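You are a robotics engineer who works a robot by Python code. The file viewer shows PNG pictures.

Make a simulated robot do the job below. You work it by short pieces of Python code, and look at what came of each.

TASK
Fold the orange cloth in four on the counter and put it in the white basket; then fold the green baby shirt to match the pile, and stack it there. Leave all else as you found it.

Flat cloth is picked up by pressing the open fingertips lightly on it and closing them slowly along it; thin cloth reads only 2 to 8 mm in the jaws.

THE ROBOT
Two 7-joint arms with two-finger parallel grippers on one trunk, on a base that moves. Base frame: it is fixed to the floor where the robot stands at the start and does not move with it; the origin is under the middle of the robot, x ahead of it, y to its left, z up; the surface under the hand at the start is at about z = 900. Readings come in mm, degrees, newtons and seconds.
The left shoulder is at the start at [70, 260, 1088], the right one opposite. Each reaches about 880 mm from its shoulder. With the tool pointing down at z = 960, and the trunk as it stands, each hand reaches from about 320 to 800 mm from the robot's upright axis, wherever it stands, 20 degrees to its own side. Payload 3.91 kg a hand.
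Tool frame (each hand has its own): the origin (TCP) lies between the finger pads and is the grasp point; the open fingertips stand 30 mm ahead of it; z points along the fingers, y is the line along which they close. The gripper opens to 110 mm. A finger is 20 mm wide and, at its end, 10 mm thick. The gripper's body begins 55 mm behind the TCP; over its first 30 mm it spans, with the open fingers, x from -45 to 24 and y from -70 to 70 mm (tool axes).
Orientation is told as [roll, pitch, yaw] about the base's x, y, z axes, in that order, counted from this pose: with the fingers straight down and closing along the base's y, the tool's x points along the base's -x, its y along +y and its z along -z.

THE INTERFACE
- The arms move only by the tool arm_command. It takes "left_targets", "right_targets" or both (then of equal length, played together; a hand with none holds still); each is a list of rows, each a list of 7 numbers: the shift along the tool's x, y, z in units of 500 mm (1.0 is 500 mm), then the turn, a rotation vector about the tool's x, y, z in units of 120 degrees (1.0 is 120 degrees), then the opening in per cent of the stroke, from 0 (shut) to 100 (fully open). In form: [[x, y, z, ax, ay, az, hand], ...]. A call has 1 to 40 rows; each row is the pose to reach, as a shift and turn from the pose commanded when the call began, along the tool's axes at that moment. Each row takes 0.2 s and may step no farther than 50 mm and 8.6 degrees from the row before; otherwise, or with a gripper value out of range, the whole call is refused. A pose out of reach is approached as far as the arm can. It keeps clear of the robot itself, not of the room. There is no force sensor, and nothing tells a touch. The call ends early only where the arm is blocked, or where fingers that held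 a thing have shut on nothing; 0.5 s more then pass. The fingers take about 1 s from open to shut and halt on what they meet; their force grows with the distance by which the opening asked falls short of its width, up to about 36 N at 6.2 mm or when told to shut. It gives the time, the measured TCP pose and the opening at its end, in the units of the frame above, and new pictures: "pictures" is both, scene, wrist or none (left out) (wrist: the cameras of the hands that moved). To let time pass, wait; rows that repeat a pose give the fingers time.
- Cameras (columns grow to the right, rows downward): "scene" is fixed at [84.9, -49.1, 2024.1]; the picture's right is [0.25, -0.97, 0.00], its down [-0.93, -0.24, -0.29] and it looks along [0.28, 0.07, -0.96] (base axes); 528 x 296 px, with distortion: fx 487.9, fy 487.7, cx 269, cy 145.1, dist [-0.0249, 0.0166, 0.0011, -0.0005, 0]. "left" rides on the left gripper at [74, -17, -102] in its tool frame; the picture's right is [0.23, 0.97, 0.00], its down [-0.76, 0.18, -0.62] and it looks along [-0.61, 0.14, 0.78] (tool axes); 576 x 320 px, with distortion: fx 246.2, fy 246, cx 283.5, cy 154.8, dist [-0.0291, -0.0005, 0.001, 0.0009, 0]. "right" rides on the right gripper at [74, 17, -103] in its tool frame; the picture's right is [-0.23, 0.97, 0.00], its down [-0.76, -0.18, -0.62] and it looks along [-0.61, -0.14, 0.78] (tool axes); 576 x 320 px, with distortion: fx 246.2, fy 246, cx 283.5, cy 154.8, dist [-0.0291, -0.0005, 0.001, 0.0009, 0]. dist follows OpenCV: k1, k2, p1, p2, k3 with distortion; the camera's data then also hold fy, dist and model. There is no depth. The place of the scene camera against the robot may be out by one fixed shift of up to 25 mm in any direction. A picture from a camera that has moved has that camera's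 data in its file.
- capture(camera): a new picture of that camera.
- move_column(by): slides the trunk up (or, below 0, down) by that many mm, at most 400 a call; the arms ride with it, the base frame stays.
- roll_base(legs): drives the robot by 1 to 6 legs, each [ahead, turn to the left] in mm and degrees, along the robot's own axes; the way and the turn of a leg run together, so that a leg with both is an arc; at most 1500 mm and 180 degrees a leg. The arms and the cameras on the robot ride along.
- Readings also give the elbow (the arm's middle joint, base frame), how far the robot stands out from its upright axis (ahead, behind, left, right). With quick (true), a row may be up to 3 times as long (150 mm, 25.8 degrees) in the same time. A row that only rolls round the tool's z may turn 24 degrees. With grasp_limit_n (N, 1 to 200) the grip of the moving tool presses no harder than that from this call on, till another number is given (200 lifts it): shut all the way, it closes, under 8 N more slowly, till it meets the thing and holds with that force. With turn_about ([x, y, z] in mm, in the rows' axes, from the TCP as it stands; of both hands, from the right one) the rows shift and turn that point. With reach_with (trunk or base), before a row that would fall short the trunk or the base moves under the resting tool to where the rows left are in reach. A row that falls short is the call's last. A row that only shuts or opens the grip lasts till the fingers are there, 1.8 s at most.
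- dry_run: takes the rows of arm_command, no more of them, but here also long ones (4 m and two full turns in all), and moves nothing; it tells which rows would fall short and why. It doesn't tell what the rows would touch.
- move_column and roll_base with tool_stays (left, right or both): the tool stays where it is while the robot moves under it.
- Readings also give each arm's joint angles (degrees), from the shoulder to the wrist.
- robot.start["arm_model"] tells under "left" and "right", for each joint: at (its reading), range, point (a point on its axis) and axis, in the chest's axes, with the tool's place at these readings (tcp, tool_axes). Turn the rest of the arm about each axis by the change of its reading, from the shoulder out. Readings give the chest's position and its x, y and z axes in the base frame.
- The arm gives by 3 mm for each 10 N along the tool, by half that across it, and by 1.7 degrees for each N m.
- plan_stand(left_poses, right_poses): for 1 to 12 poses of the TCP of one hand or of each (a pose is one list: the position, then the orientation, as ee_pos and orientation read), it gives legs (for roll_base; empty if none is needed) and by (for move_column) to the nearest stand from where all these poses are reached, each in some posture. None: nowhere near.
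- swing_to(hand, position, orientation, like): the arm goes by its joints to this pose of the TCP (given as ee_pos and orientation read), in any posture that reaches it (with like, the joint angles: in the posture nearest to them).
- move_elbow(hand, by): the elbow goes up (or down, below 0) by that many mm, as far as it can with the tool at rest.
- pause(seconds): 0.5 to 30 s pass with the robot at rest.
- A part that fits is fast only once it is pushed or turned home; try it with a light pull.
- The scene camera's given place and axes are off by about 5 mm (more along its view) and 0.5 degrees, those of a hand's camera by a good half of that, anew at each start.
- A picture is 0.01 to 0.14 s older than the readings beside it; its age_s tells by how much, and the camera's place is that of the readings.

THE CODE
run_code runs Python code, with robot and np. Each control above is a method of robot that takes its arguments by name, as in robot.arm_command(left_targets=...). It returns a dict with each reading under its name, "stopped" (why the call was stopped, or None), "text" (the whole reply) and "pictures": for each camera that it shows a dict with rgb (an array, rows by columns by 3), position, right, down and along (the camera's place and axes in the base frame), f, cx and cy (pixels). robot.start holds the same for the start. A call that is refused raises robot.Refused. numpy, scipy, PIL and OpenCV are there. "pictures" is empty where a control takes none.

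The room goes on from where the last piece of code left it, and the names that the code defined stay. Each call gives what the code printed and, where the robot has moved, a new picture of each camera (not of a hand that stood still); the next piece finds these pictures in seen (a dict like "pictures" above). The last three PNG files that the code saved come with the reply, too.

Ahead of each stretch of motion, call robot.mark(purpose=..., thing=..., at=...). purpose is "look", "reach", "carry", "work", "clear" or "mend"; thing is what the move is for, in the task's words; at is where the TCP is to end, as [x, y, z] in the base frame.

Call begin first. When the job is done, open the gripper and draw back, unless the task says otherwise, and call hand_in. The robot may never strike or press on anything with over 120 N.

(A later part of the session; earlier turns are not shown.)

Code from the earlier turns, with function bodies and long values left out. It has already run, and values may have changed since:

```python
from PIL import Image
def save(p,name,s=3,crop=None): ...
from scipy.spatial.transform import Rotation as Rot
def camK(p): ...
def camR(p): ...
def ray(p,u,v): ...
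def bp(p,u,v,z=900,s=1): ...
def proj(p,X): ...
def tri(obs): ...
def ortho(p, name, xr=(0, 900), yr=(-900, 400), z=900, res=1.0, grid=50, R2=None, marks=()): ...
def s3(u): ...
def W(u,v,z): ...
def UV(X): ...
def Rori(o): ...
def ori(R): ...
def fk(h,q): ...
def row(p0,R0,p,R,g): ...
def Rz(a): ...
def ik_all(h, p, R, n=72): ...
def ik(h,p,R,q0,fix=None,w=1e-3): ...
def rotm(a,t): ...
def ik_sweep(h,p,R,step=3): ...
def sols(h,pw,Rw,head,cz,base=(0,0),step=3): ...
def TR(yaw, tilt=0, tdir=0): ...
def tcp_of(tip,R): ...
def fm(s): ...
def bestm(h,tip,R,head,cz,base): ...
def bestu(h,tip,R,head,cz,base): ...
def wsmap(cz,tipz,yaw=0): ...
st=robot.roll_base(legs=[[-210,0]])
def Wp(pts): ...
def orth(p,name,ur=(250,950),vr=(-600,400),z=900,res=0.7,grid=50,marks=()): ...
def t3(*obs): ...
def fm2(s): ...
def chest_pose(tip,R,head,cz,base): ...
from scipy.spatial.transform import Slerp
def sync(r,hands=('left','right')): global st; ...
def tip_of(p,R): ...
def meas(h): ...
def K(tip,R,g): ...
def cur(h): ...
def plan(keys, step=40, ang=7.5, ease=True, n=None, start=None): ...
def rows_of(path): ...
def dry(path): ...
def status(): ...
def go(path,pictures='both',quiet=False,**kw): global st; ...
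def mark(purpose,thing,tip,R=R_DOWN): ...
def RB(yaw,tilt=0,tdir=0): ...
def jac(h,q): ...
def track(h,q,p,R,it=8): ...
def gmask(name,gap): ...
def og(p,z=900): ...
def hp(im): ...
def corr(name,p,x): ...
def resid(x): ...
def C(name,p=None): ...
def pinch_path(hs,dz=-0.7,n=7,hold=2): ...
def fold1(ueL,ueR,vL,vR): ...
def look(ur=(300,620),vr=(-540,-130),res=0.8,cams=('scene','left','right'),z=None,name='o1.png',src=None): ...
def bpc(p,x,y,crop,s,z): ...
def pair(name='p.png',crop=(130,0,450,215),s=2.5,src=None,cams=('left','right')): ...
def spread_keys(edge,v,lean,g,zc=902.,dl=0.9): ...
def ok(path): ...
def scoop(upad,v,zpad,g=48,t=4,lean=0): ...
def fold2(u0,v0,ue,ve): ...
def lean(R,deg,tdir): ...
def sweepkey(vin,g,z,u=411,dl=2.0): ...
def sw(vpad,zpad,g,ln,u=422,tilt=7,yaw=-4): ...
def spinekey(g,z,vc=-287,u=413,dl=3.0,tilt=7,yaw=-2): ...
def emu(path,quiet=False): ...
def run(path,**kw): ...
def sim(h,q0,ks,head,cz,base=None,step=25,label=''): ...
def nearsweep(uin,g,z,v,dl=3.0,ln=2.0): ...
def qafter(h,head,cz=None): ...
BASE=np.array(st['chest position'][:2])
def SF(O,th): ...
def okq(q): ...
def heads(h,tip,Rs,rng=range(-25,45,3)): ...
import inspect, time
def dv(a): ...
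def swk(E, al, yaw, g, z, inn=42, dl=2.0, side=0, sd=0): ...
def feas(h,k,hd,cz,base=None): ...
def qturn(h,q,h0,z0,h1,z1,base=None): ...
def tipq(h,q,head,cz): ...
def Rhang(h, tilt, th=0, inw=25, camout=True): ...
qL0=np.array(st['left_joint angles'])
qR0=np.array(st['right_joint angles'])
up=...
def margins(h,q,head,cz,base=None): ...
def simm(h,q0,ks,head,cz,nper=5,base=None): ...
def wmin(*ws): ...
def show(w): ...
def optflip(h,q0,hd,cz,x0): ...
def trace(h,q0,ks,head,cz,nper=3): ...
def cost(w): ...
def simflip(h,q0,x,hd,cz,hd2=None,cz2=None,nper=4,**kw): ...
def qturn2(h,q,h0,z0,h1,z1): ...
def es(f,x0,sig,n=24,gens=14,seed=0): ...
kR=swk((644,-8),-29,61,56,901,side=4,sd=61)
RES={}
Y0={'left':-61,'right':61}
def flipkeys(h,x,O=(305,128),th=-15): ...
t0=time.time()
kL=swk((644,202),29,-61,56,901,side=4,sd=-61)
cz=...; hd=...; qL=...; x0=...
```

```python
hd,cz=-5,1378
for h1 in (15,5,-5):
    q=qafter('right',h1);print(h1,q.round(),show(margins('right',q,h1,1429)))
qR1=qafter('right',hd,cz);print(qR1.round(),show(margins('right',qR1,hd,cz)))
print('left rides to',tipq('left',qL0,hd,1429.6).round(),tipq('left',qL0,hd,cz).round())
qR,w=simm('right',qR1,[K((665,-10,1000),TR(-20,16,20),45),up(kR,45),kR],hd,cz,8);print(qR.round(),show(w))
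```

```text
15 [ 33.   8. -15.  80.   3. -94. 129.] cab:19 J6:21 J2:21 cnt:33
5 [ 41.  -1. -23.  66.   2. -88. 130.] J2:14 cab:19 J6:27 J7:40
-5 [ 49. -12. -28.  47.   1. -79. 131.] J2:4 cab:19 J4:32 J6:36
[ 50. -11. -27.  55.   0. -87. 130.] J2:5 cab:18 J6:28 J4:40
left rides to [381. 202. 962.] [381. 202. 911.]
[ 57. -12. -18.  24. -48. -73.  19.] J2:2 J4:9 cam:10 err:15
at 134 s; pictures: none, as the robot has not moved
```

```python
mark('reach','green baby shirt',(632,0,985),kR[1])
r=robot.roll_base(legs=[[0,-30]],tool_stays='right');sync(r);status();print(r['text'][:300])
BASE=np.array(st['chest position'][:2]);print(BASE)
```

```text
t 138.9 stopped None base [-35.6, -110.3, -4.3] cz 1428.8
  left tip [376.9 208.7 962.6] cmd [376.9 208.7 962.6] ori [10.7, -10.4, -80.2] gap 39.9 q [   2    3  -10  118   30 -108  -92] elbow [  49.  179. 1052.]
  right tip [ 715.7  -17.5 1004.5] cmd [ 715.7  -17.5 1004.5] ori [22.0, -0.2, -107.6] gap 38.9 q [ 48 -10 -28  51   1 -81 131] elbow [ 393. -214. 1200.]
time: 138.9
left_ee_pos: [415.1, 93.7, 991.6]
left_orientation: [10.7, -10.4, -80.2]
left_finger_gap: 39.9
left_joint angles: [2.2, 3.3, -9.7, 118.0, 29.5, -107.7, -92.3]
left_elbow: [99.0, 157.0, 1052.0]
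right_ee_pos: [668.6, -222.5, 1032.3]
right_orientation: [22.0, -0.2, -107.6]
right_finger_gap:
[ -34.9 -110.8]
at 139 s; pictures: scene, right, left
```

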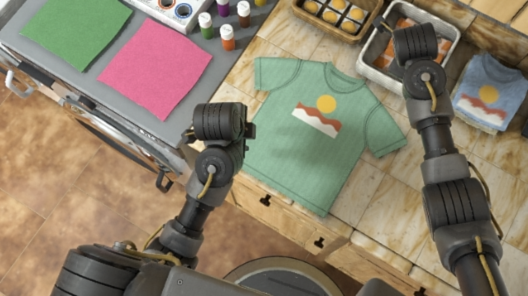

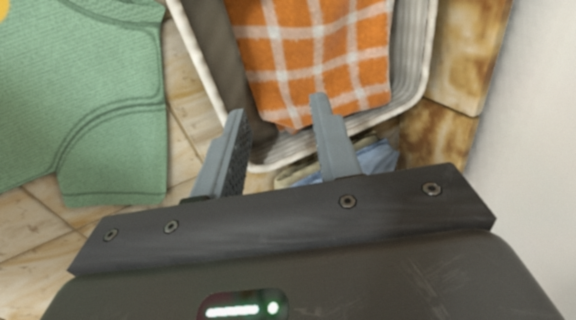

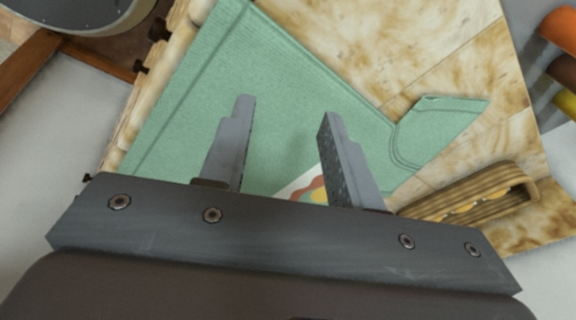

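```python
P={c:robot.capture(camera=c)['pictures'][c] for c in ('scene','right','left')}
a=orth(C('right',P['right']),None,(540,780),(-160,160),902.5,0.45,20)
b=orth(C('right',P['right']),None,(540,780),(-160,160),955,0.45,20)
Image.fromarray(np.hstack([a,b])).save('o1.png')
a=orth(C('scene',P['scene']),None,(540,780),(-160,340),902.5,0.45,20)
Image.fromarray(a).save('o2.png')
```

```text
at 139 s; pictures: o1.png, o2.png
```

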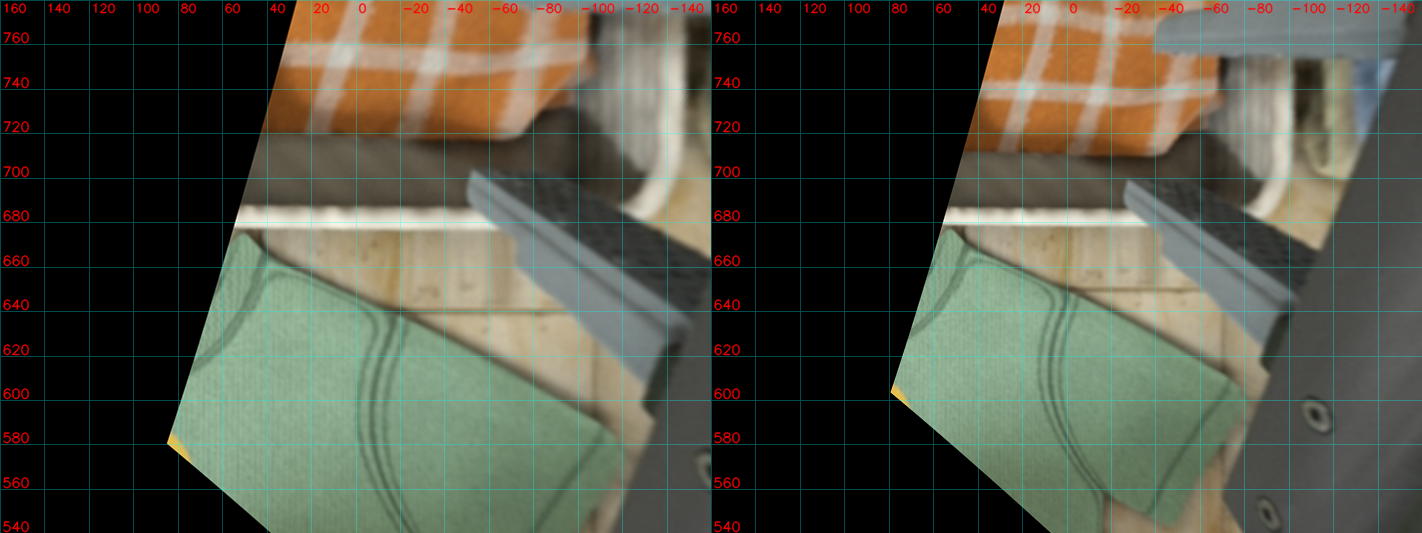

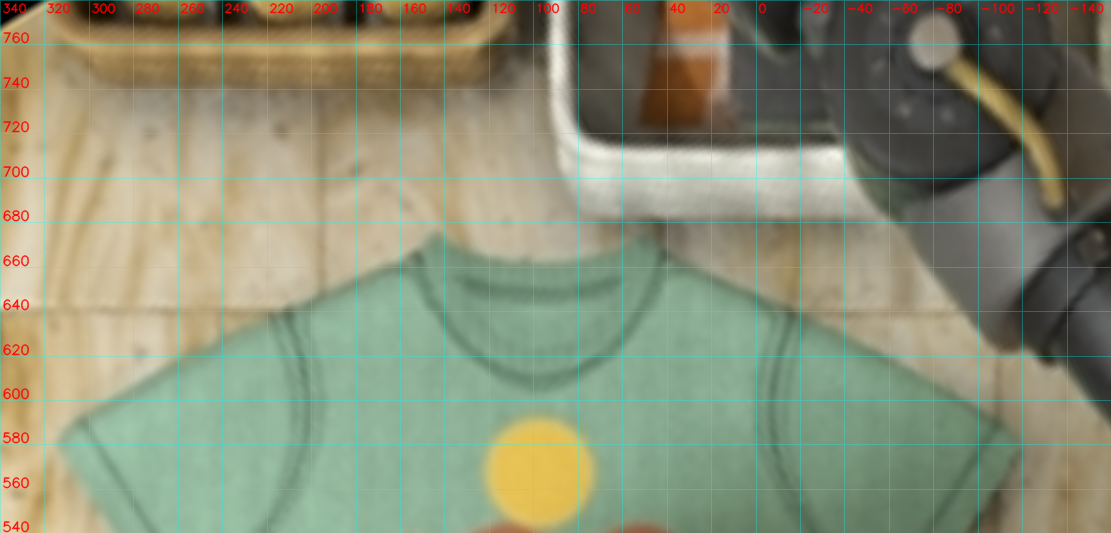

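```python
kR=swk((638,-21),-26,64,53,901,inn=43,dl=2.5,side=4,sd=64);kL=swk((640,215),26,-64,53,901,inn=43,dl=2.5,side=4,sd=-64)
path=plan({'right':[K((662,-22,1003),TR(-15,15,20),44),up(kR,84)],'left':[K((505,208,985),TR(-63,12,0),44),up(kL,84)]},step=35,ang=7.8)
emu(path);dry(path)
```

```text
right OK elbow v min -233.0 end [ 427. -213. 1248.] wrist v min -125.0 cab 94.0 cnt 201.0 err 0.0 margin 13.0 q end [ 56. -10. -12.  32. -69. -81.  33.]
left OK elbow v min 171.0 end [ 324.  171. 1217.] wrist v min 180.0 cab 104.0 cnt 151.0 err 0.0 margin 7.0 q end [ 51.  -8.  -2.  42.  20. -95. -89.]
dry 22 rows: every row is in reach
at 139 s; pictures: scene
```

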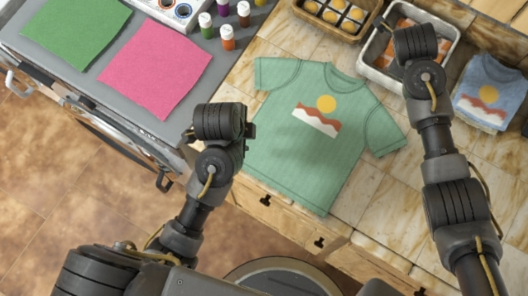

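```python
hd=st['robot x, y, heading'][2];cz=1378
qRh=np.array([56,-10,-12,32,-69,-81,33.]);qLh=np.array([51,-8,-2,42,20,-95,-89.])
qR,w=simm('right',qRh,[kR],hd,cz,5);print(qR.round(),show(w))
qL,w=simm('left',qLh,[kL],hd,cz,5);print(qL.round(),show(w))
Y0={'left':-64,'right':64}
def flipkeys(h,x,O=(305,128),th=-15):
    s=1 if h=='left' else -1;y0=Y0[h];S=SF(O,th)
    g=np.array([603,97+100*s,901.]);e=np.array(S(71,100*s,905));top=np.array(S(350,100*s,1200))
    R=lambda i:TR(y0+x[3*i+2],x[3*i],x[3*i+1])
    return [K(g*0.55+top*0.45,R(0),0),K(top,R(1),0),K(top*.5+e*.5,R(2),0),K(e,R(3),0)]
trace('right',qR,flipkeys('right',RES['right']),hd,cz);trace('left',qL,flipkeys('left',RES['left',1370]),hd,cz)
```

```text
[ 55.  -9. -17.  29. -59. -75.  25.] J2:7 J5:13 J4:14 err:15
[ 52.  -8.   0.  35.  18. -88. -88.] J2:8 err:15 J4:20 J6:21
   right [ 609.  -28. 1036.] [ 50.  21. -69. 106. -33. -75.  48.] elbow [ 426. -398. 1152.] J5:3 J2:9 wall:12 err:15
   right [ 617.  -59. 1200.] [ 44.  15. -42. 122. -44. -92.  28.] elbow [ 411. -372. 1129.] cam:10 wall:12 err:15 J4:20
   right [ 482.  -23. 1052.] [ 33.  16. -55. 126. -50. -87.  31.] elbow [ 352. -388. 1076.] cam:10 wall:14 err:15 J4:16
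   right [348.  13. 905.] [ 31.   9. -78. 112. -54. -86.  39.] elbow [ 328. -342. 1058.] cam:14 cnt:15 err:15 wall:15
   left [ 633.  169. 1036.] [ 37.  -7. -11.  85.  19. -98. -98.] elbow [ 265.  156. 1097.] J2:6 err:15 J6:17 cab:20
   left [ 669.  134. 1200.] [  39.   -2.  -24.  103.   16.  -84. -100.] elbow [ 269.  182. 1102.] J2:7 cab:14 err:15 J6:18
   left [ 534.  170. 1052.] [  18.   -3.  -11.  117.    8.  -97. -121.] elbow [ 159.  158. 1029.] J2:7 err:15 cab:18 J6:18
   left [399. 206. 905.] [   2.   -6.    3.  116.    5. -101. -152.] elbow [  60.  122. 1003.] J2:3 J6:14 err:15 J7:18
at 139 s; pictures: none, as the robot has not moved
```

```python
mark('reach','green baby shirt',kR[0],kR[1])
run(path,pictures=None)
r=robot.move_column(by=-50);sync(r);status()
look((560,720),(-110,300),0.6,('right','left'),z=902.5)
ps=robot.capture(camera='scene')['pictures']['scene'];save(ps,'s.png',2.5)
```

```text
t 143.7 stopped None base [-35.6, -110.3, -4.2] cz 1428.9
  left tip [624.8 207.8 984.7] cmd [625.2 207.8 985. ] ori [-2.1, -4.0, -81.0] gap 52.1 q [ 50  -8  -2  44  17 -95 -87] elbow [ 322.  173. 1214.]
  right tip [623.5 -13.7 985.3] cmd [623.2 -13.8 985. ] ori [2.2, -4.1, 47.0] gap 52.8 q [ 56 -10 -12  32 -69 -81  33] elbow [ 427. -213. 1247.]
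t 145.0 stopped None base [-35.6, -110.3, -4.2] cz 1379.6
  left tip [625.1 207.8 935.8] cmd [625.1 207.8 935.8] ori [-2.2, -4.0, -81.0] gap 52.1 q [ 51  -8  -2  43  19 -95 -88] elbow [ 323.  172. 1167.]
  right tip [623.4 -13.9 935.2] cmd [623.4 -13.9 935.2] ori [2.2, -4.1, 46.9] gap 52.8 q [ 56 -10 -12  32 -69 -80  33] elbow [ 427. -213. 1198.]
at 145 s; pictures: scene, right, left, o1.png, s.png
```

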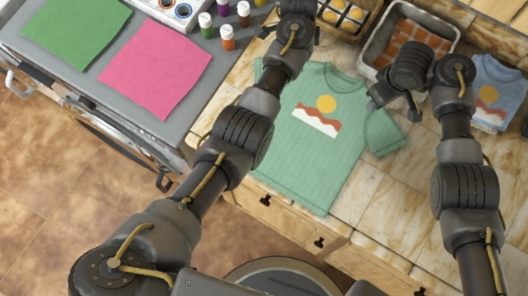

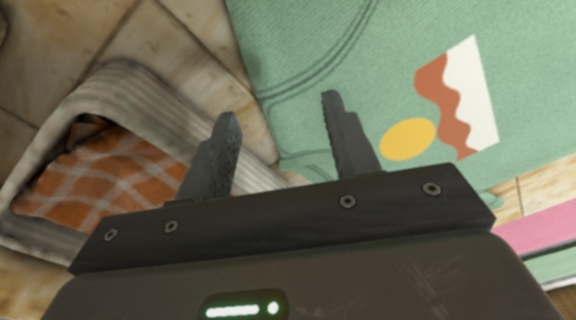

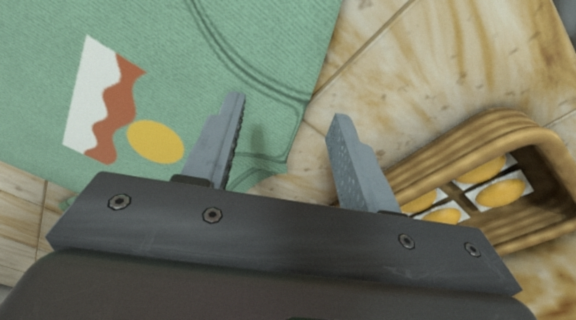

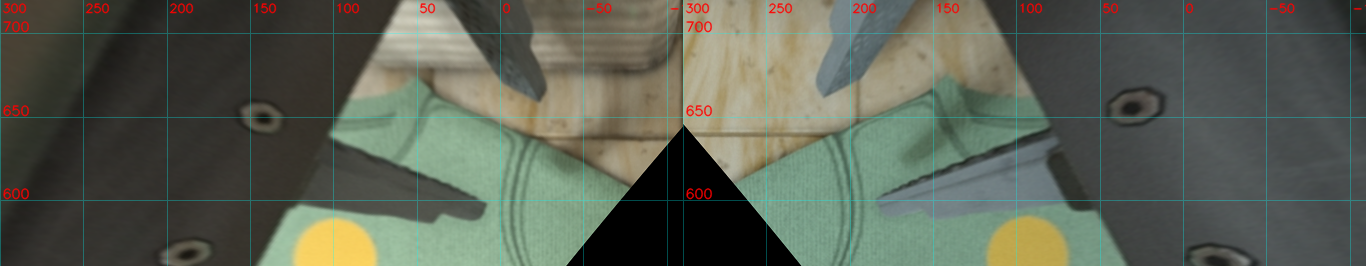

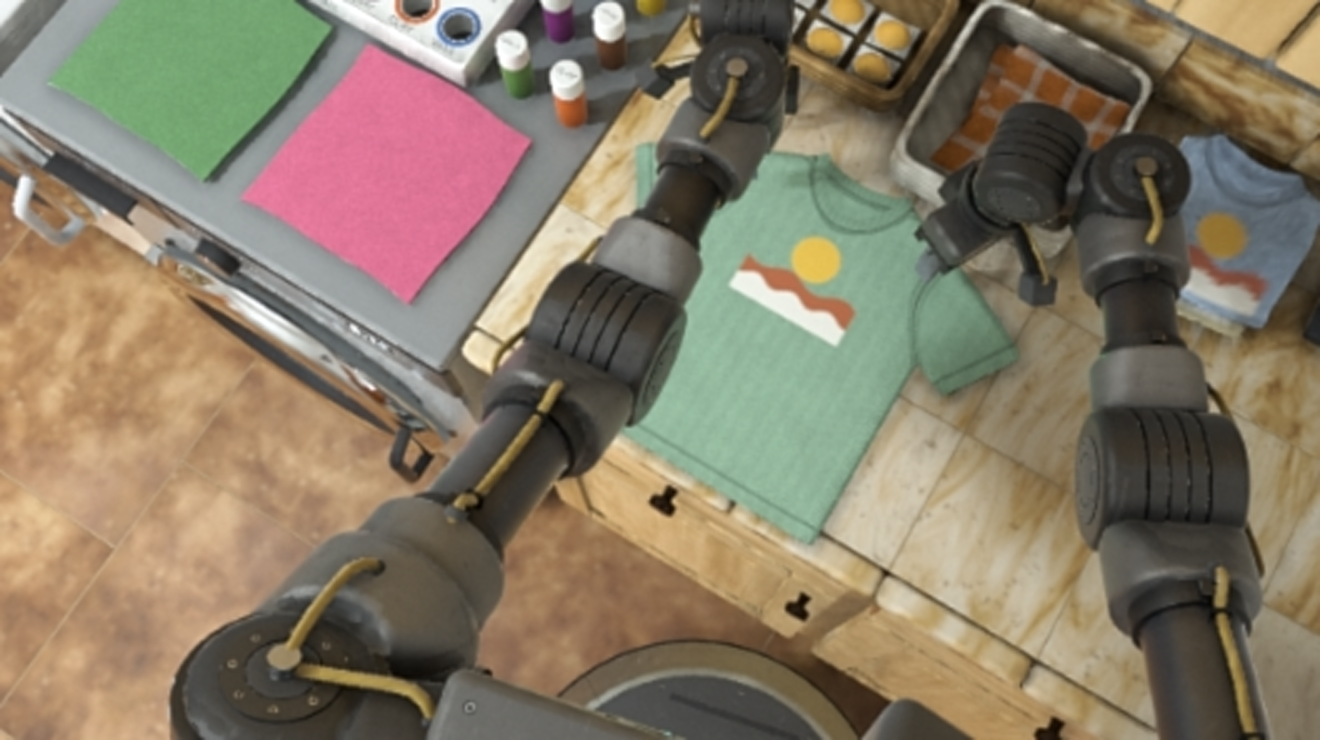

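```python
ER,EL=(637,-21),(637.5,215)
kR=swk(ER,-26,64,53,900.5,inn=43,dl=2.5,side=4,sd=64);kL=swk(EL,26,-64,53,900.5,inn=43,dl=2.5,side=4,sd=-64)
path=plan({'right':[up(kR,8),kR],'left':[up(kL,8),kL]},step=[14,5],ease=False)
run(path,pictures='wrist');pair()
```

```text
t 146.0 stopped None base [-35.6, -110.3, -4.2] cz 1379.8
  left tip [622.1 207.  902.1] cmd [622.7 207.8 900.5] ori [-2.1, -4.0, -81.0] gap 52.1 q [ 51  -8   0  36  17 -88 -88] elbow [ 323.  171. 1167.]
  right tip [622.1 -13.8 902.1] cmd [622.2 -13.8 900.5] ori [2.2, -4.0, 46.8] gap 52.8 q [ 55  -9 -18  30 -60 -75  26] elbow [ 422. -215. 1189.]
at 146 s; pictures: scene, right, left, p.png
```

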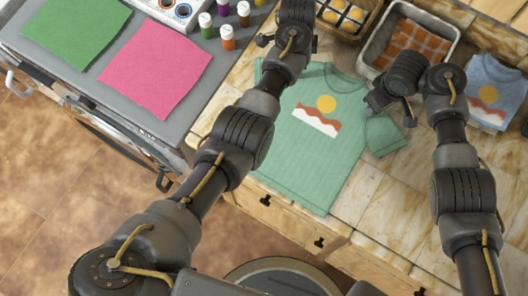

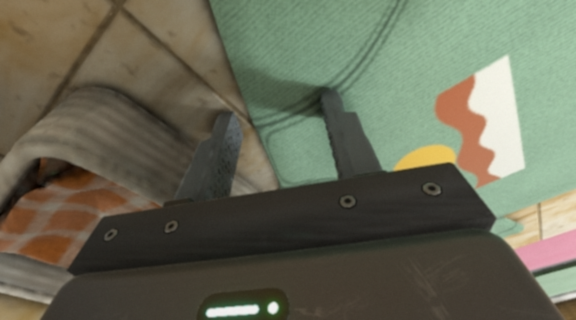

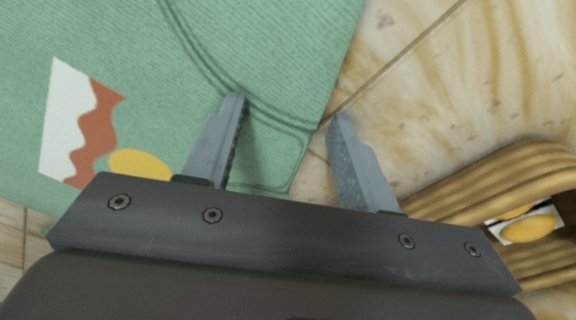

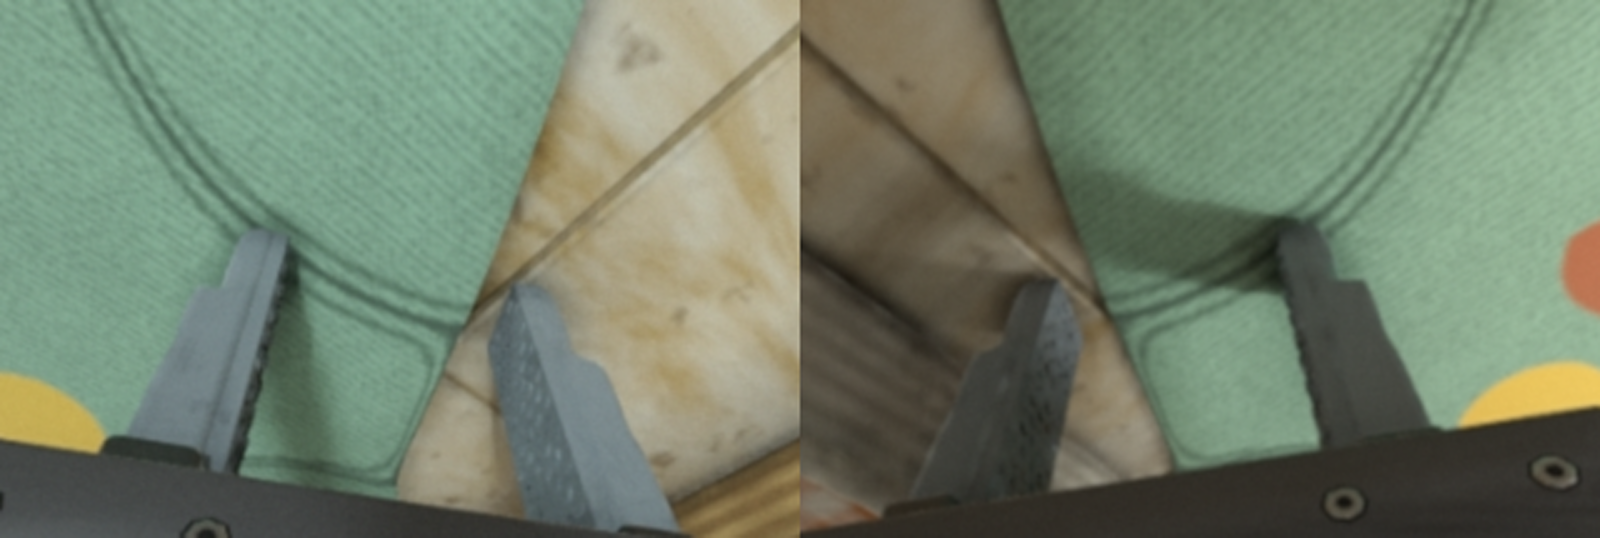

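```python
gs=[48,43,38,33,28,23,18,13,8,3,0,0,0]
def sweep(E,al,yaw,z,inn,dl,side,sd,gs):
    out=[]
    for g in gs:
        k=swk(E,al,yaw,max(g,5),z,inn=inn,dl=dl,side=side,sd=sd);out.append(K(k[0],k[1],g/1.1))
    return out
path={'right':sweep(ER,-26,64,900.2,43,2.5,4,64,gs),'left':sweep(EL,26,-64,900.2,43,2.5,4,-64,gs)}
run(path,pictures='both');pair()
```

```text
t 149.2 stopped None base [-35.6, -110.3, -4.2] cz 1379.7
  left tip [601.1 196.8 902.3] cmd [601.1 197.2 900.2] ori [-4.6, -4.0, -80.6] gap 3.6 q [ 47  -8  -2  44  19 -94 -88] elbow [ 308.  166. 1146.]
  right tip [600.1  -2.8 902.4] cmd [600.6  -3.2 900.2] ori [4.6, -4.1, 46.9] gap 3.6 q [ 53 -10 -15  31 -65 -77  30] elbow [ 415. -211. 1181.]
at 149 s; pictures: scene, right, left, p.png
```

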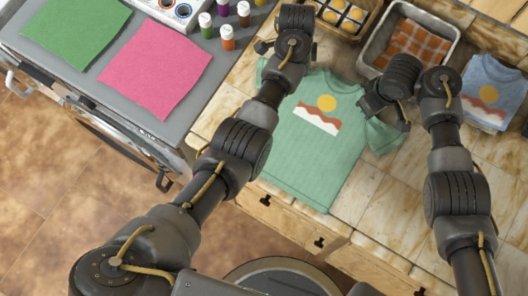

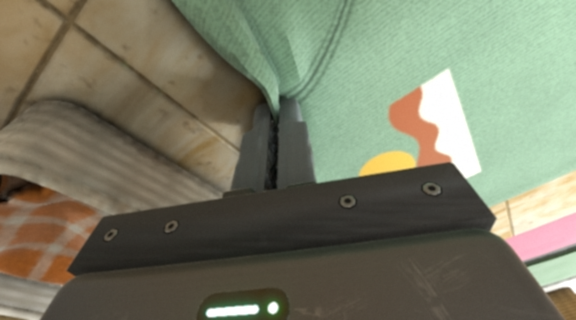

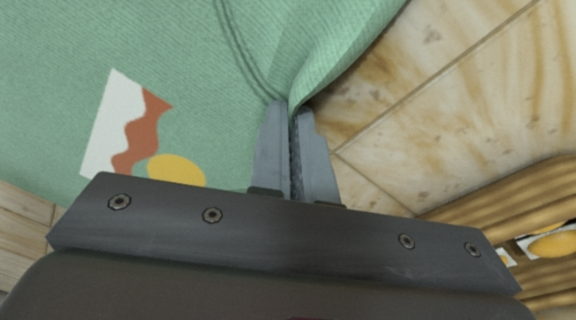

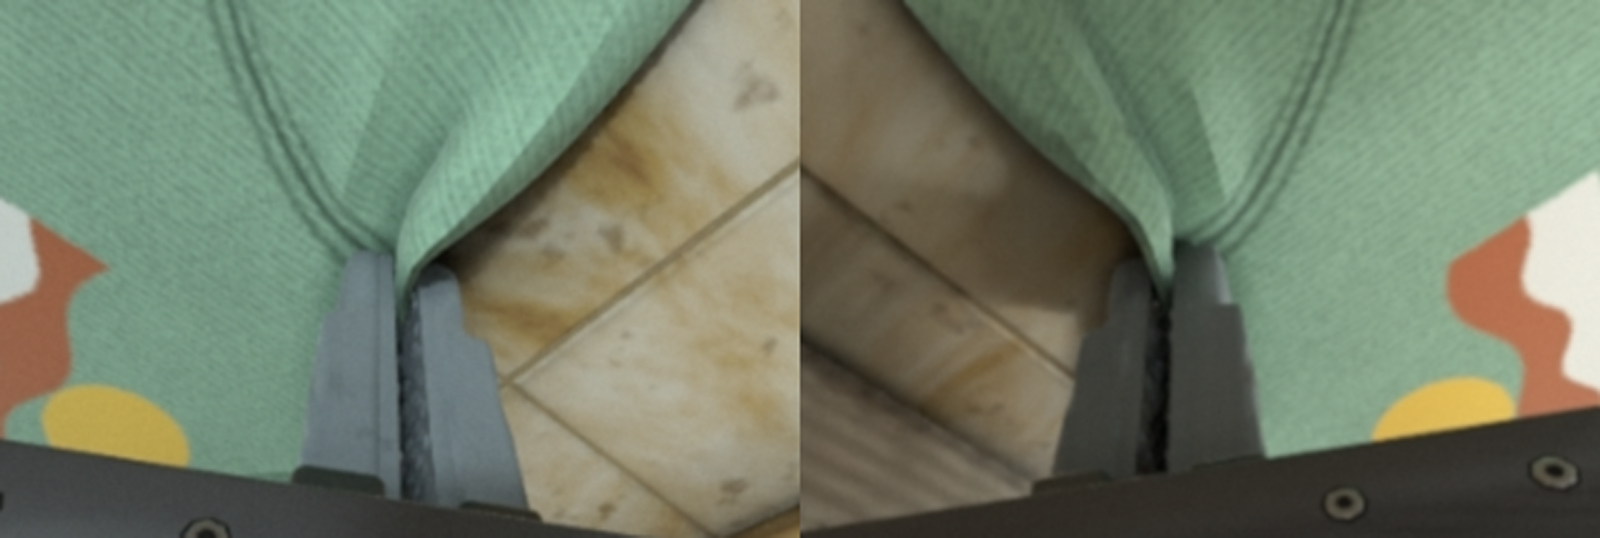

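```python
xR=RES['right'].copy();xL=RES['left',1370].copy();print(xR.round(),xL.round())
def keysflip(h,x,O=(305,128),th=-15):
    s=1 if h=='left' else -1;y0=Y0[h];S=SF(O,th);g=cur(h)[0]
    top=np.array(S(345,100*s,1205));R=lambda i:TR(y0+x[3*i+2],x[3*i],x[3*i+1])
    return [K(g*0.55+top*0.45,R(0),0),K(top,R(1),0)]
xR[0]=45
path=plan({'right':keysflip('right',xR),'left':keysflip('left',xL)},step=[26,20],ang=6)
emu(path);dry(path)
print([round(np.linalg.norm(a[0]-b[0])) for a,b in zip(path['right'],path['left'])])
```

```text
[53. 23.  8. 67. 18. 12. 54. 33. 31. 36. 39. 47.] [ 25.  -4. -17.  58.   3. -34.  38.  -0. -49.  18.  -9. -67.]
right OK elbow v min -329.0 end [ 371. -295. 1098.] wrist v min -191.0 cab 123.0 cnt 113.0 err 0.5 margin 0.0 q end [ 38.   1. -22. 121. -76. -95.  36.]
left OK elbow v min 156.0 end [ 267.  183. 1104.] wrist v min 126.0 cab 83.0 cnt 124.0 err 0.0 margin 15.0 q end [ 39.  -2. -23. 104.  13. -85. -97.]
dry 18 rows: every row is in reach
[200, 200, 200, 199, 199, 199, 199, 199, 199, 199, 199, 199, 199, 199, 199, 200, 200, 200]
at 149 s; pictures: scene
```

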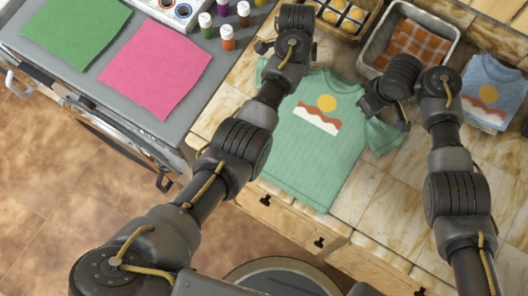

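```python
qR=np.array(st['right_joint angles']);qL=np.array(st['left_joint angles']);cz=st['chest position'][2]
def flipkeys(h,x,O=(305,128),th=-15):
    s=1 if h=='left' else -1;y0=Y0[h];S=SF(O,th);g=cur(h)[0]
    e=np.array(S(75,100*s,905));top=np.array(S(345,100*s,1205))
    R=lambda i:TR(y0+x[3*i+2],x[3*i],x[3*i+1])
    return [K(g*0.55+top*0.45,R(0),0),K(top,R(1),0),K(top*.5+e*.5,R(2),0),K(e,R(3),0)]
x0=np.array([35,15,4, 60,15,14, 46,22,28, 32,28,40.])
f=lambda x:2*cost(simflip('right',qR,x,hd,cz,nper=4)[1])+np.sum(((x-x0)/np.tile([20,25,12],4))**2)
b=es(f,x0,np.tile([12,15,8],4),n=32,gens=16);q2,w=simflip('right',qR,b[1],hd,cz,nper=10);xR=b[1]
print(round(b[0]),xR.round(),q2.round(),show(w));trace('right',qR,flipkeys('right',xR),hd,cz);trace('left',qL,flipkeys('left',xL),hd,cz)
path=plan({'right':flipkeys('right',xR)[:2],'left':flipkeys('left',xL)[:2]},step=[26,20],ang=6)
emu(path);dry(path)
```

```text
38 [ 66.   2. -13.  74.  18.   6.  56.  32.  35.  38.  38.  39.] [ 37.  10. -87. 112. -48. -86.  50.] J5:4 J2:7 wall:10 cam:10
   right [ 606.  -28. 1037.] [ 59.  10. -88.  97. -44. -99.  88.] elbow [ 450. -319. 1188.] J5:3 J2:7 cam:14 err:15
   right [ 612.  -58. 1205.] [ 62.  24. -68. 123. -48. -92.  64.] elbow [ 465. -406. 1220.] wall:10 cam:10 err:15 J6:16
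   right [ 482.  -23. 1055.] [ 42.  20. -67. 126. -47. -88.  37.] elbow [ 392. -397. 1114.] wall:10 cam:10 err:15 J4:15
   right [352.  12. 905.] [ 37.  10. -87. 112. -48. -86.  50.] elbow [ 357. -340. 1080.] wall:13 cam:13 err:15 J4:17
   left [ 629.  169. 1037.] [ 36.  -7. -11.  86.  17. -98. -97.] elbow [ 262.  156. 1096.] J2:6 err:15 J6:16 cab:20
   left [ 664.  135. 1205.] [ 39.  -2. -23. 104.  13. -85. -97.] elbow [ 268.  185. 1103.] J2:7 cab:14 err:15 J6:18
   left [ 534.  170. 1055.] [  18.   -4.  -10.  117.    5.  -97. -120.] elbow [ 159.  154. 1031.] J2:6 err:15 J6:18 cab:18
   left [403. 205. 905.] [   2.   -7.    4.  115.    2. -101. -150.] elbow [  63.  118. 1006.] J2:2 J6:14 err:15 J7:20
right OK elbow v min -412.0 end [ 470. -412. 1235.] wrist v min -188.0 cab 129.0 cnt 125.0 err 0.0 margin 12.0 q end [ 64.  25. -73. 123. -41. -92.  62.]
left OK elbow v min 156.0 end [ 267.  184. 1104.] wrist v min 126.0 cab 83.0 cnt 121.0 err 0.0 margin 15.0 q end [ 39.  -2. -23. 104.  13. -85. -97.]
dry 22 rows: every row is in reach
at 149 s; pictures: scene
```

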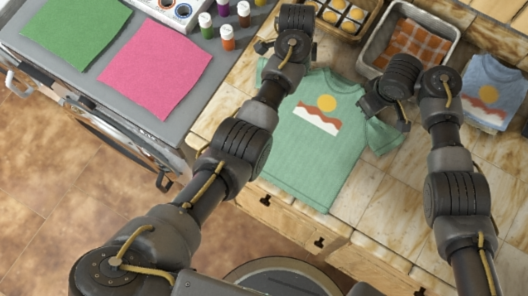

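```python
mark('work','green baby shirt',path['right'][-1][0],path['right'][-1][1])
run(path,pictures='both')
save(st['pictures']['scene'],'s.png',2.5)
save(np.hstack([st['pictures'][c]['rgb'] for c in ('left','right')]),'p.png',1.5)
```

```text
t 154.3 stopped None base [-35.6, -110.3, -4.2] cz 1379.0
  left tip [ 664.4  135.4 1203.7] cmd [ 664.1  135.3 1205. ] ori [57.1, 8.6, -109.9] gap 3.6 q [ 39  -2 -22 104   8 -85 -93] elbow [ 268.  185. 1102.]
  right tip [ 613.2  -57.4 1204.8] cmd [ 612.4  -57.9 1205. ] ori [-70.4, -36.1, 79.0] gap 3.6 q [ 62  24 -70 123 -43 -92  61] elbow [ 467. -409. 1224.]
at 154 s; pictures: scene, right, left, s.png, p.png
```

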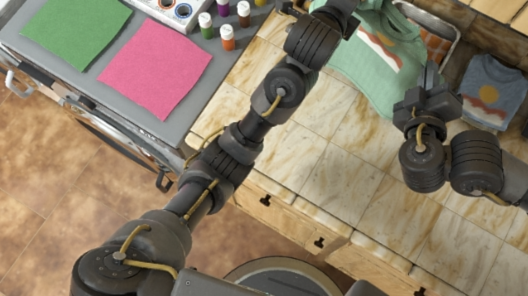

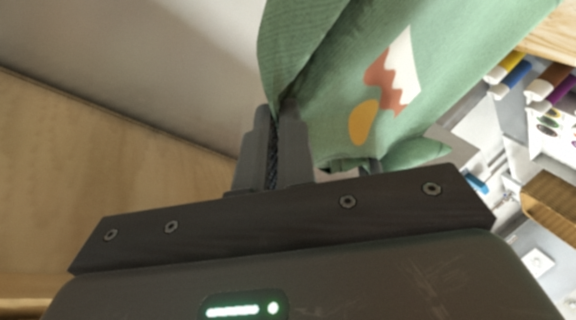

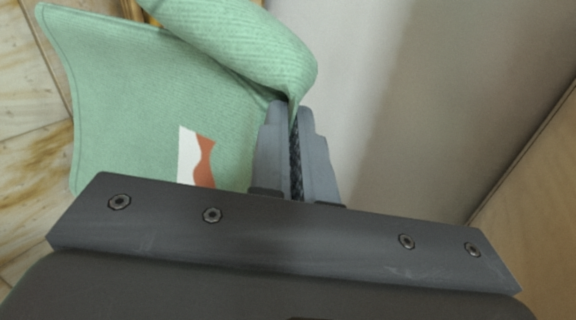

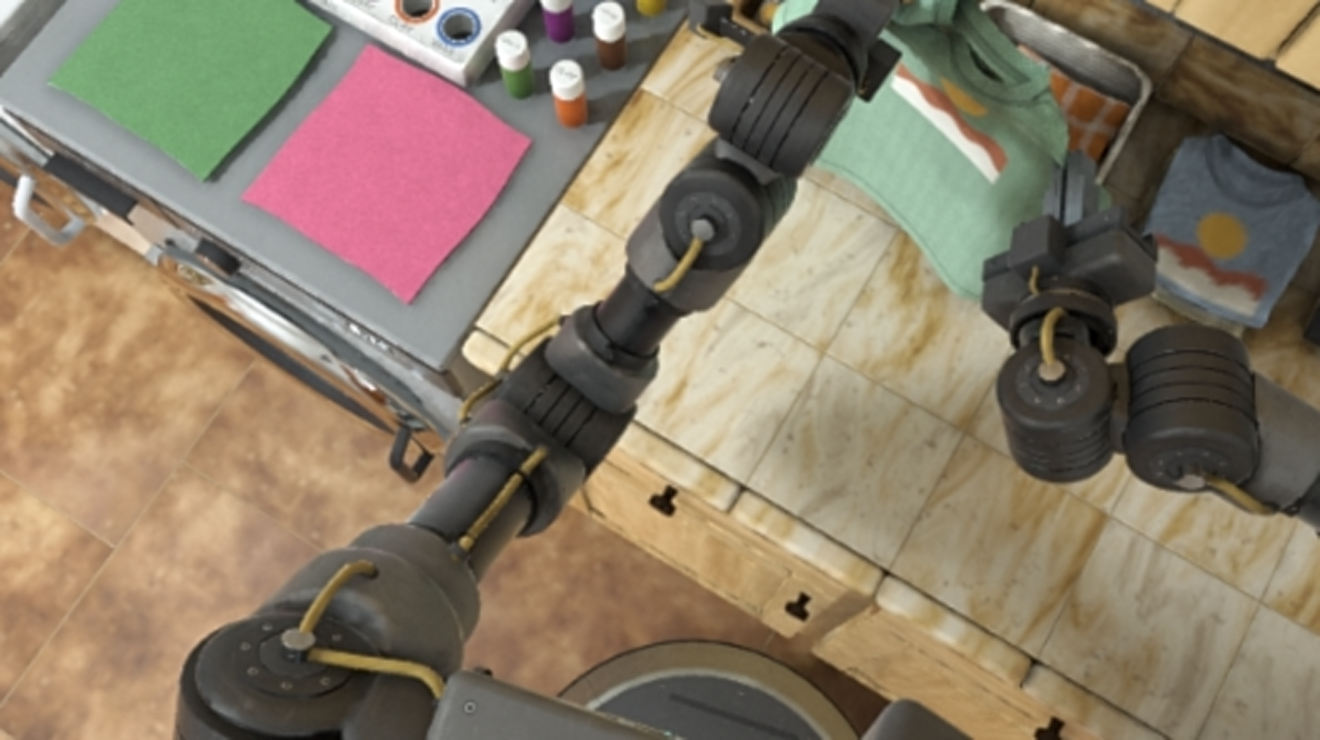

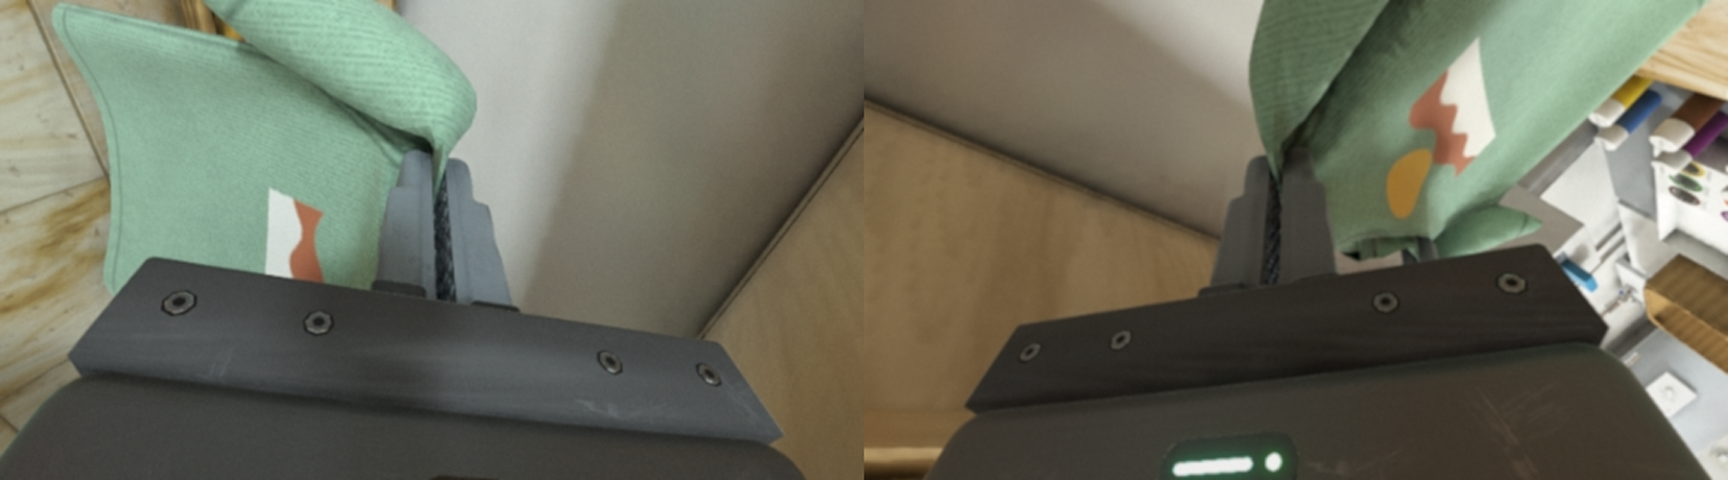

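```python
P={c:robot.capture(camera=c)['pictures'][c] for c in ('scene','right','left')}
ims=[]
for z in (902,915,930):
    ims.append(np.hstack([orth(C(c,P[c]),None,(540,760),(-140,260),z,0.7,50) for c in ('scene','left')]))
Image.fromarray(np.vstack(ims)).save('o1.png')
save(P['scene'],'s.png',5,(290,0,480,140))
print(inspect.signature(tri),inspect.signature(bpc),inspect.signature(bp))
```

```text
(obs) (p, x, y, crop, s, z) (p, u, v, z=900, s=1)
at 156 s; pictures: o1.png, s.png
```

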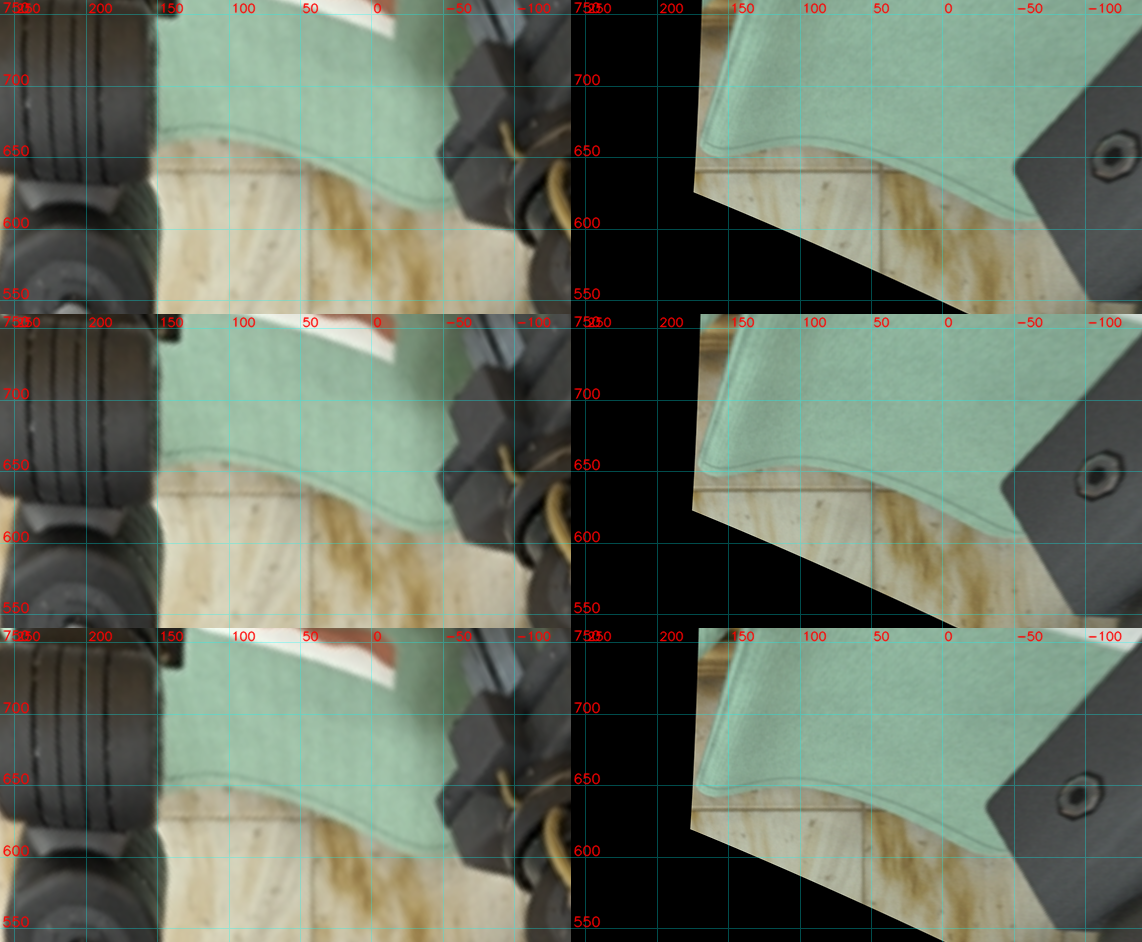

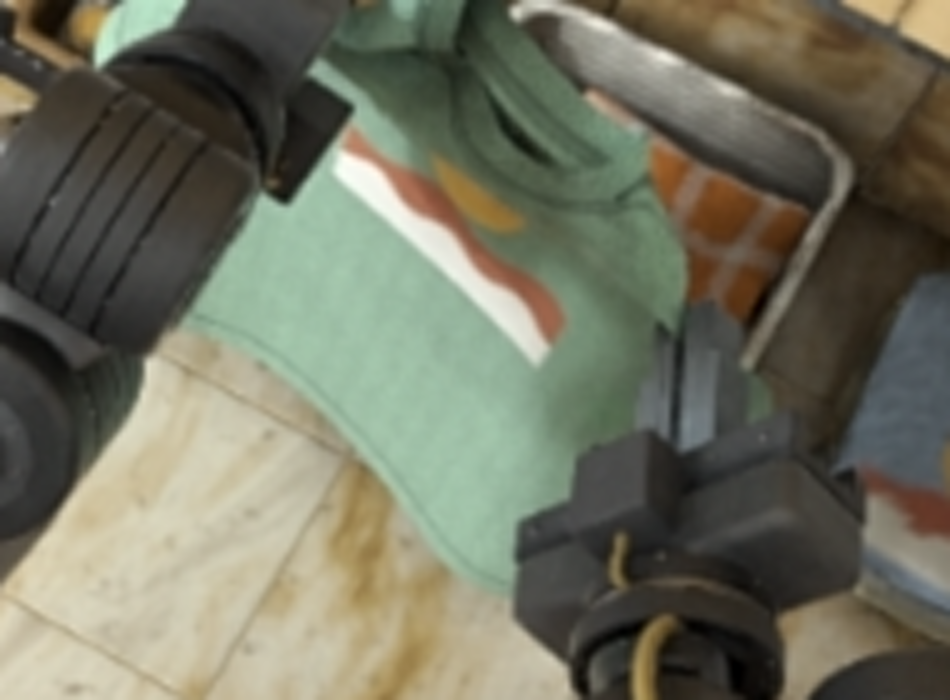

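```python
O,th=(303,128),-14
S=SF(O,th)
def Rk(h,x,i): return TR(Y0[h]+x[3*i+2],x[3*i],x[3*i+1])
def slerp(A,B,s): return Slerp([0,1],Rot.from_matrix([A,B]))(s).as_matrix()
keys={}
for h,s,x in (('right',-1,xR),('left',1,xL)):
    keys[h]=[K(S(351,100*s,1186),slerp(Rk(h,x,1),Rk(h,x,2),.08),0),K(S(315,100*s,1158),slerp(Rk(h,x,1),Rk(h,x,2),.3),0),K(S(225,100*s,1068),slerp(Rk(h,x,1),Rk(h,x,2),.92),0)]
path=plan(keys,step=[9,16,22],ang=6)
emu(path);dry(path)
mark('work','green baby shirt',S(75,-100,906),Rk('right',xR,3))
run(path,pictures='both')
save(st['pictures']['scene'],'s.png',2.5)
save(np.hstack([st['pictures'][c]['rgb'] for c in ('left','right')]),'p.png',1.5)
```

```text
right OK elbow v min -411.0 end [ 402. -399. 1123.] wrist v min -188.0 cab 119.0 cnt 148.0 err 0.0 margin 18.0 q end [ 44.  20. -68. 126. -45. -87.  38.]
left OK elbow v min 142.0 end [ 171.  142. 1036.] wrist v min 127.0 cab 82.0 cnt 106.0 err 0.0 margin 16.0 q end [  20.   -7.   -7.  116.   -1.  -97. -116.]
dry 13 rows: every row is in reach
t 159.3 stopped None base [-35.6, -110.3, -4.2] cz 1379.0
  left tip [ 545.2  170.  1066.8] cmd [ 545.5  170.6 1068. ] ori [37.1, 13.8, -124.5] gap 3.6 q [  20   -7   -6  116   -3  -97 -115] elbow [ 170.  141. 1036.]
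  right tip [ 497.2  -23.5 1068.4] cmd [ 497.1  -23.5 1068. ] ori [-54.5, -20.3, 90.5] gap 3.6 q [ 43  20 -67 126 -44 -87  36] elbow [ 399. -400. 1121.]
at 159 s; pictures: scene, right, left, s.png, p.png
```

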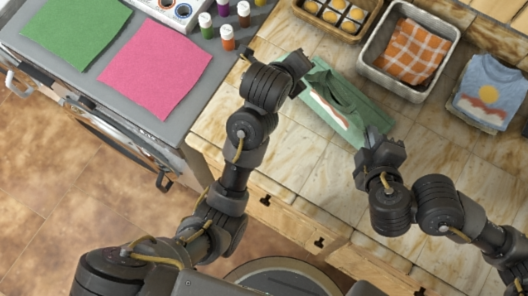

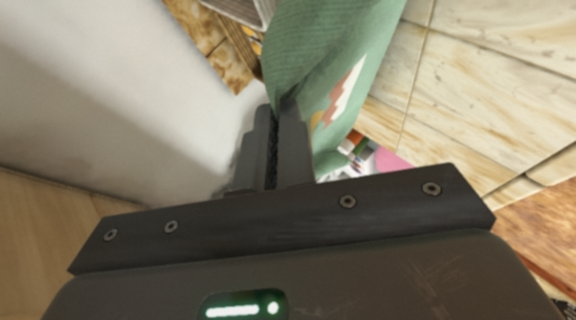

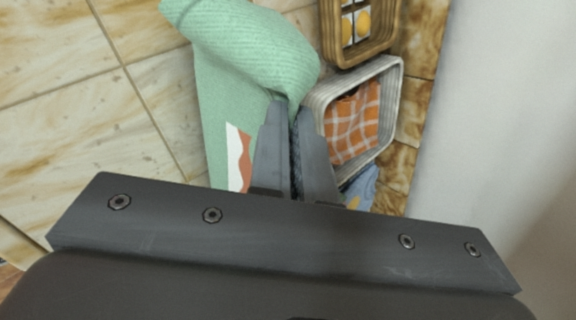

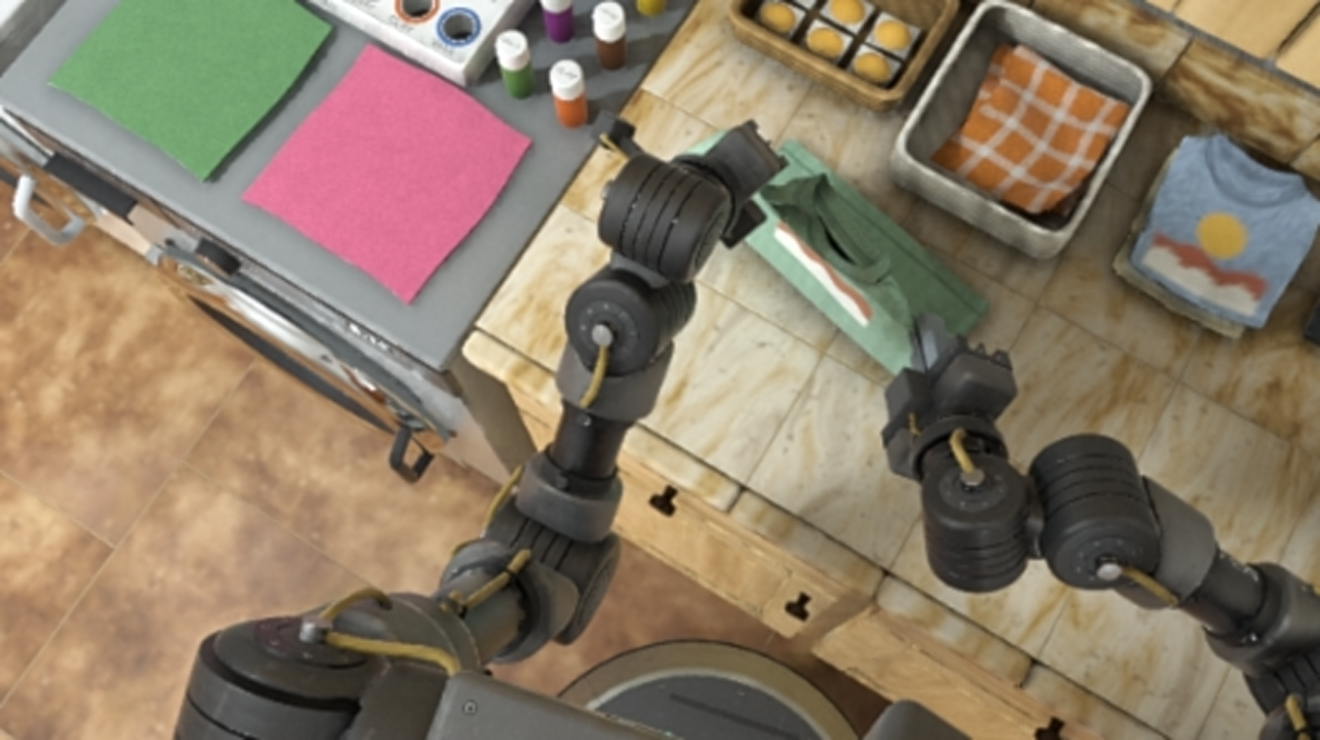

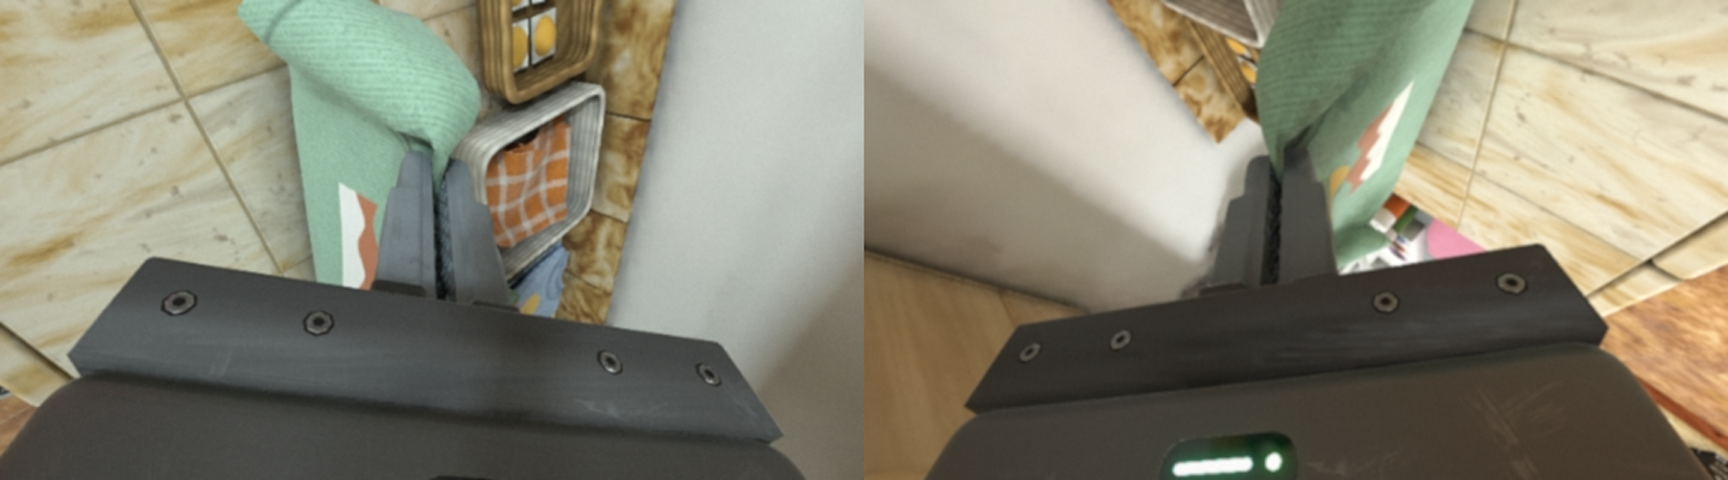

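```python
P={c:robot.capture(camera=c)['pictures'][c] for c in ('scene','right','left')}
save(P['scene'],'s.png',7,(255,35,415,165))
save(P['left'],'l.png',4,(130,0,400,200))
save(P['right'],'r.png',4,(200,0,470,200))
for c in ('left','right'):
    p=C(c,P[c]);print(c,UV(p['position']).round(),[UV(p[k]).round(2) for k in ('right','down','along')])
```

```text
left [ 467.  245. 1174.] [array([ 0.8, -0.2,  0.6]), array([-0.5, -0.8,  0.4]), array([ 0.4, -0.6, -0.7])]
right [ 406. -150. 1099.] [array([-0.7,  0.3, -0.7]), array([-0.6,  0.4,  0.7]), array([ 0.5,  0.9, -0.1])]
at 161 s; pictures: s.png, l.png, r.png
```

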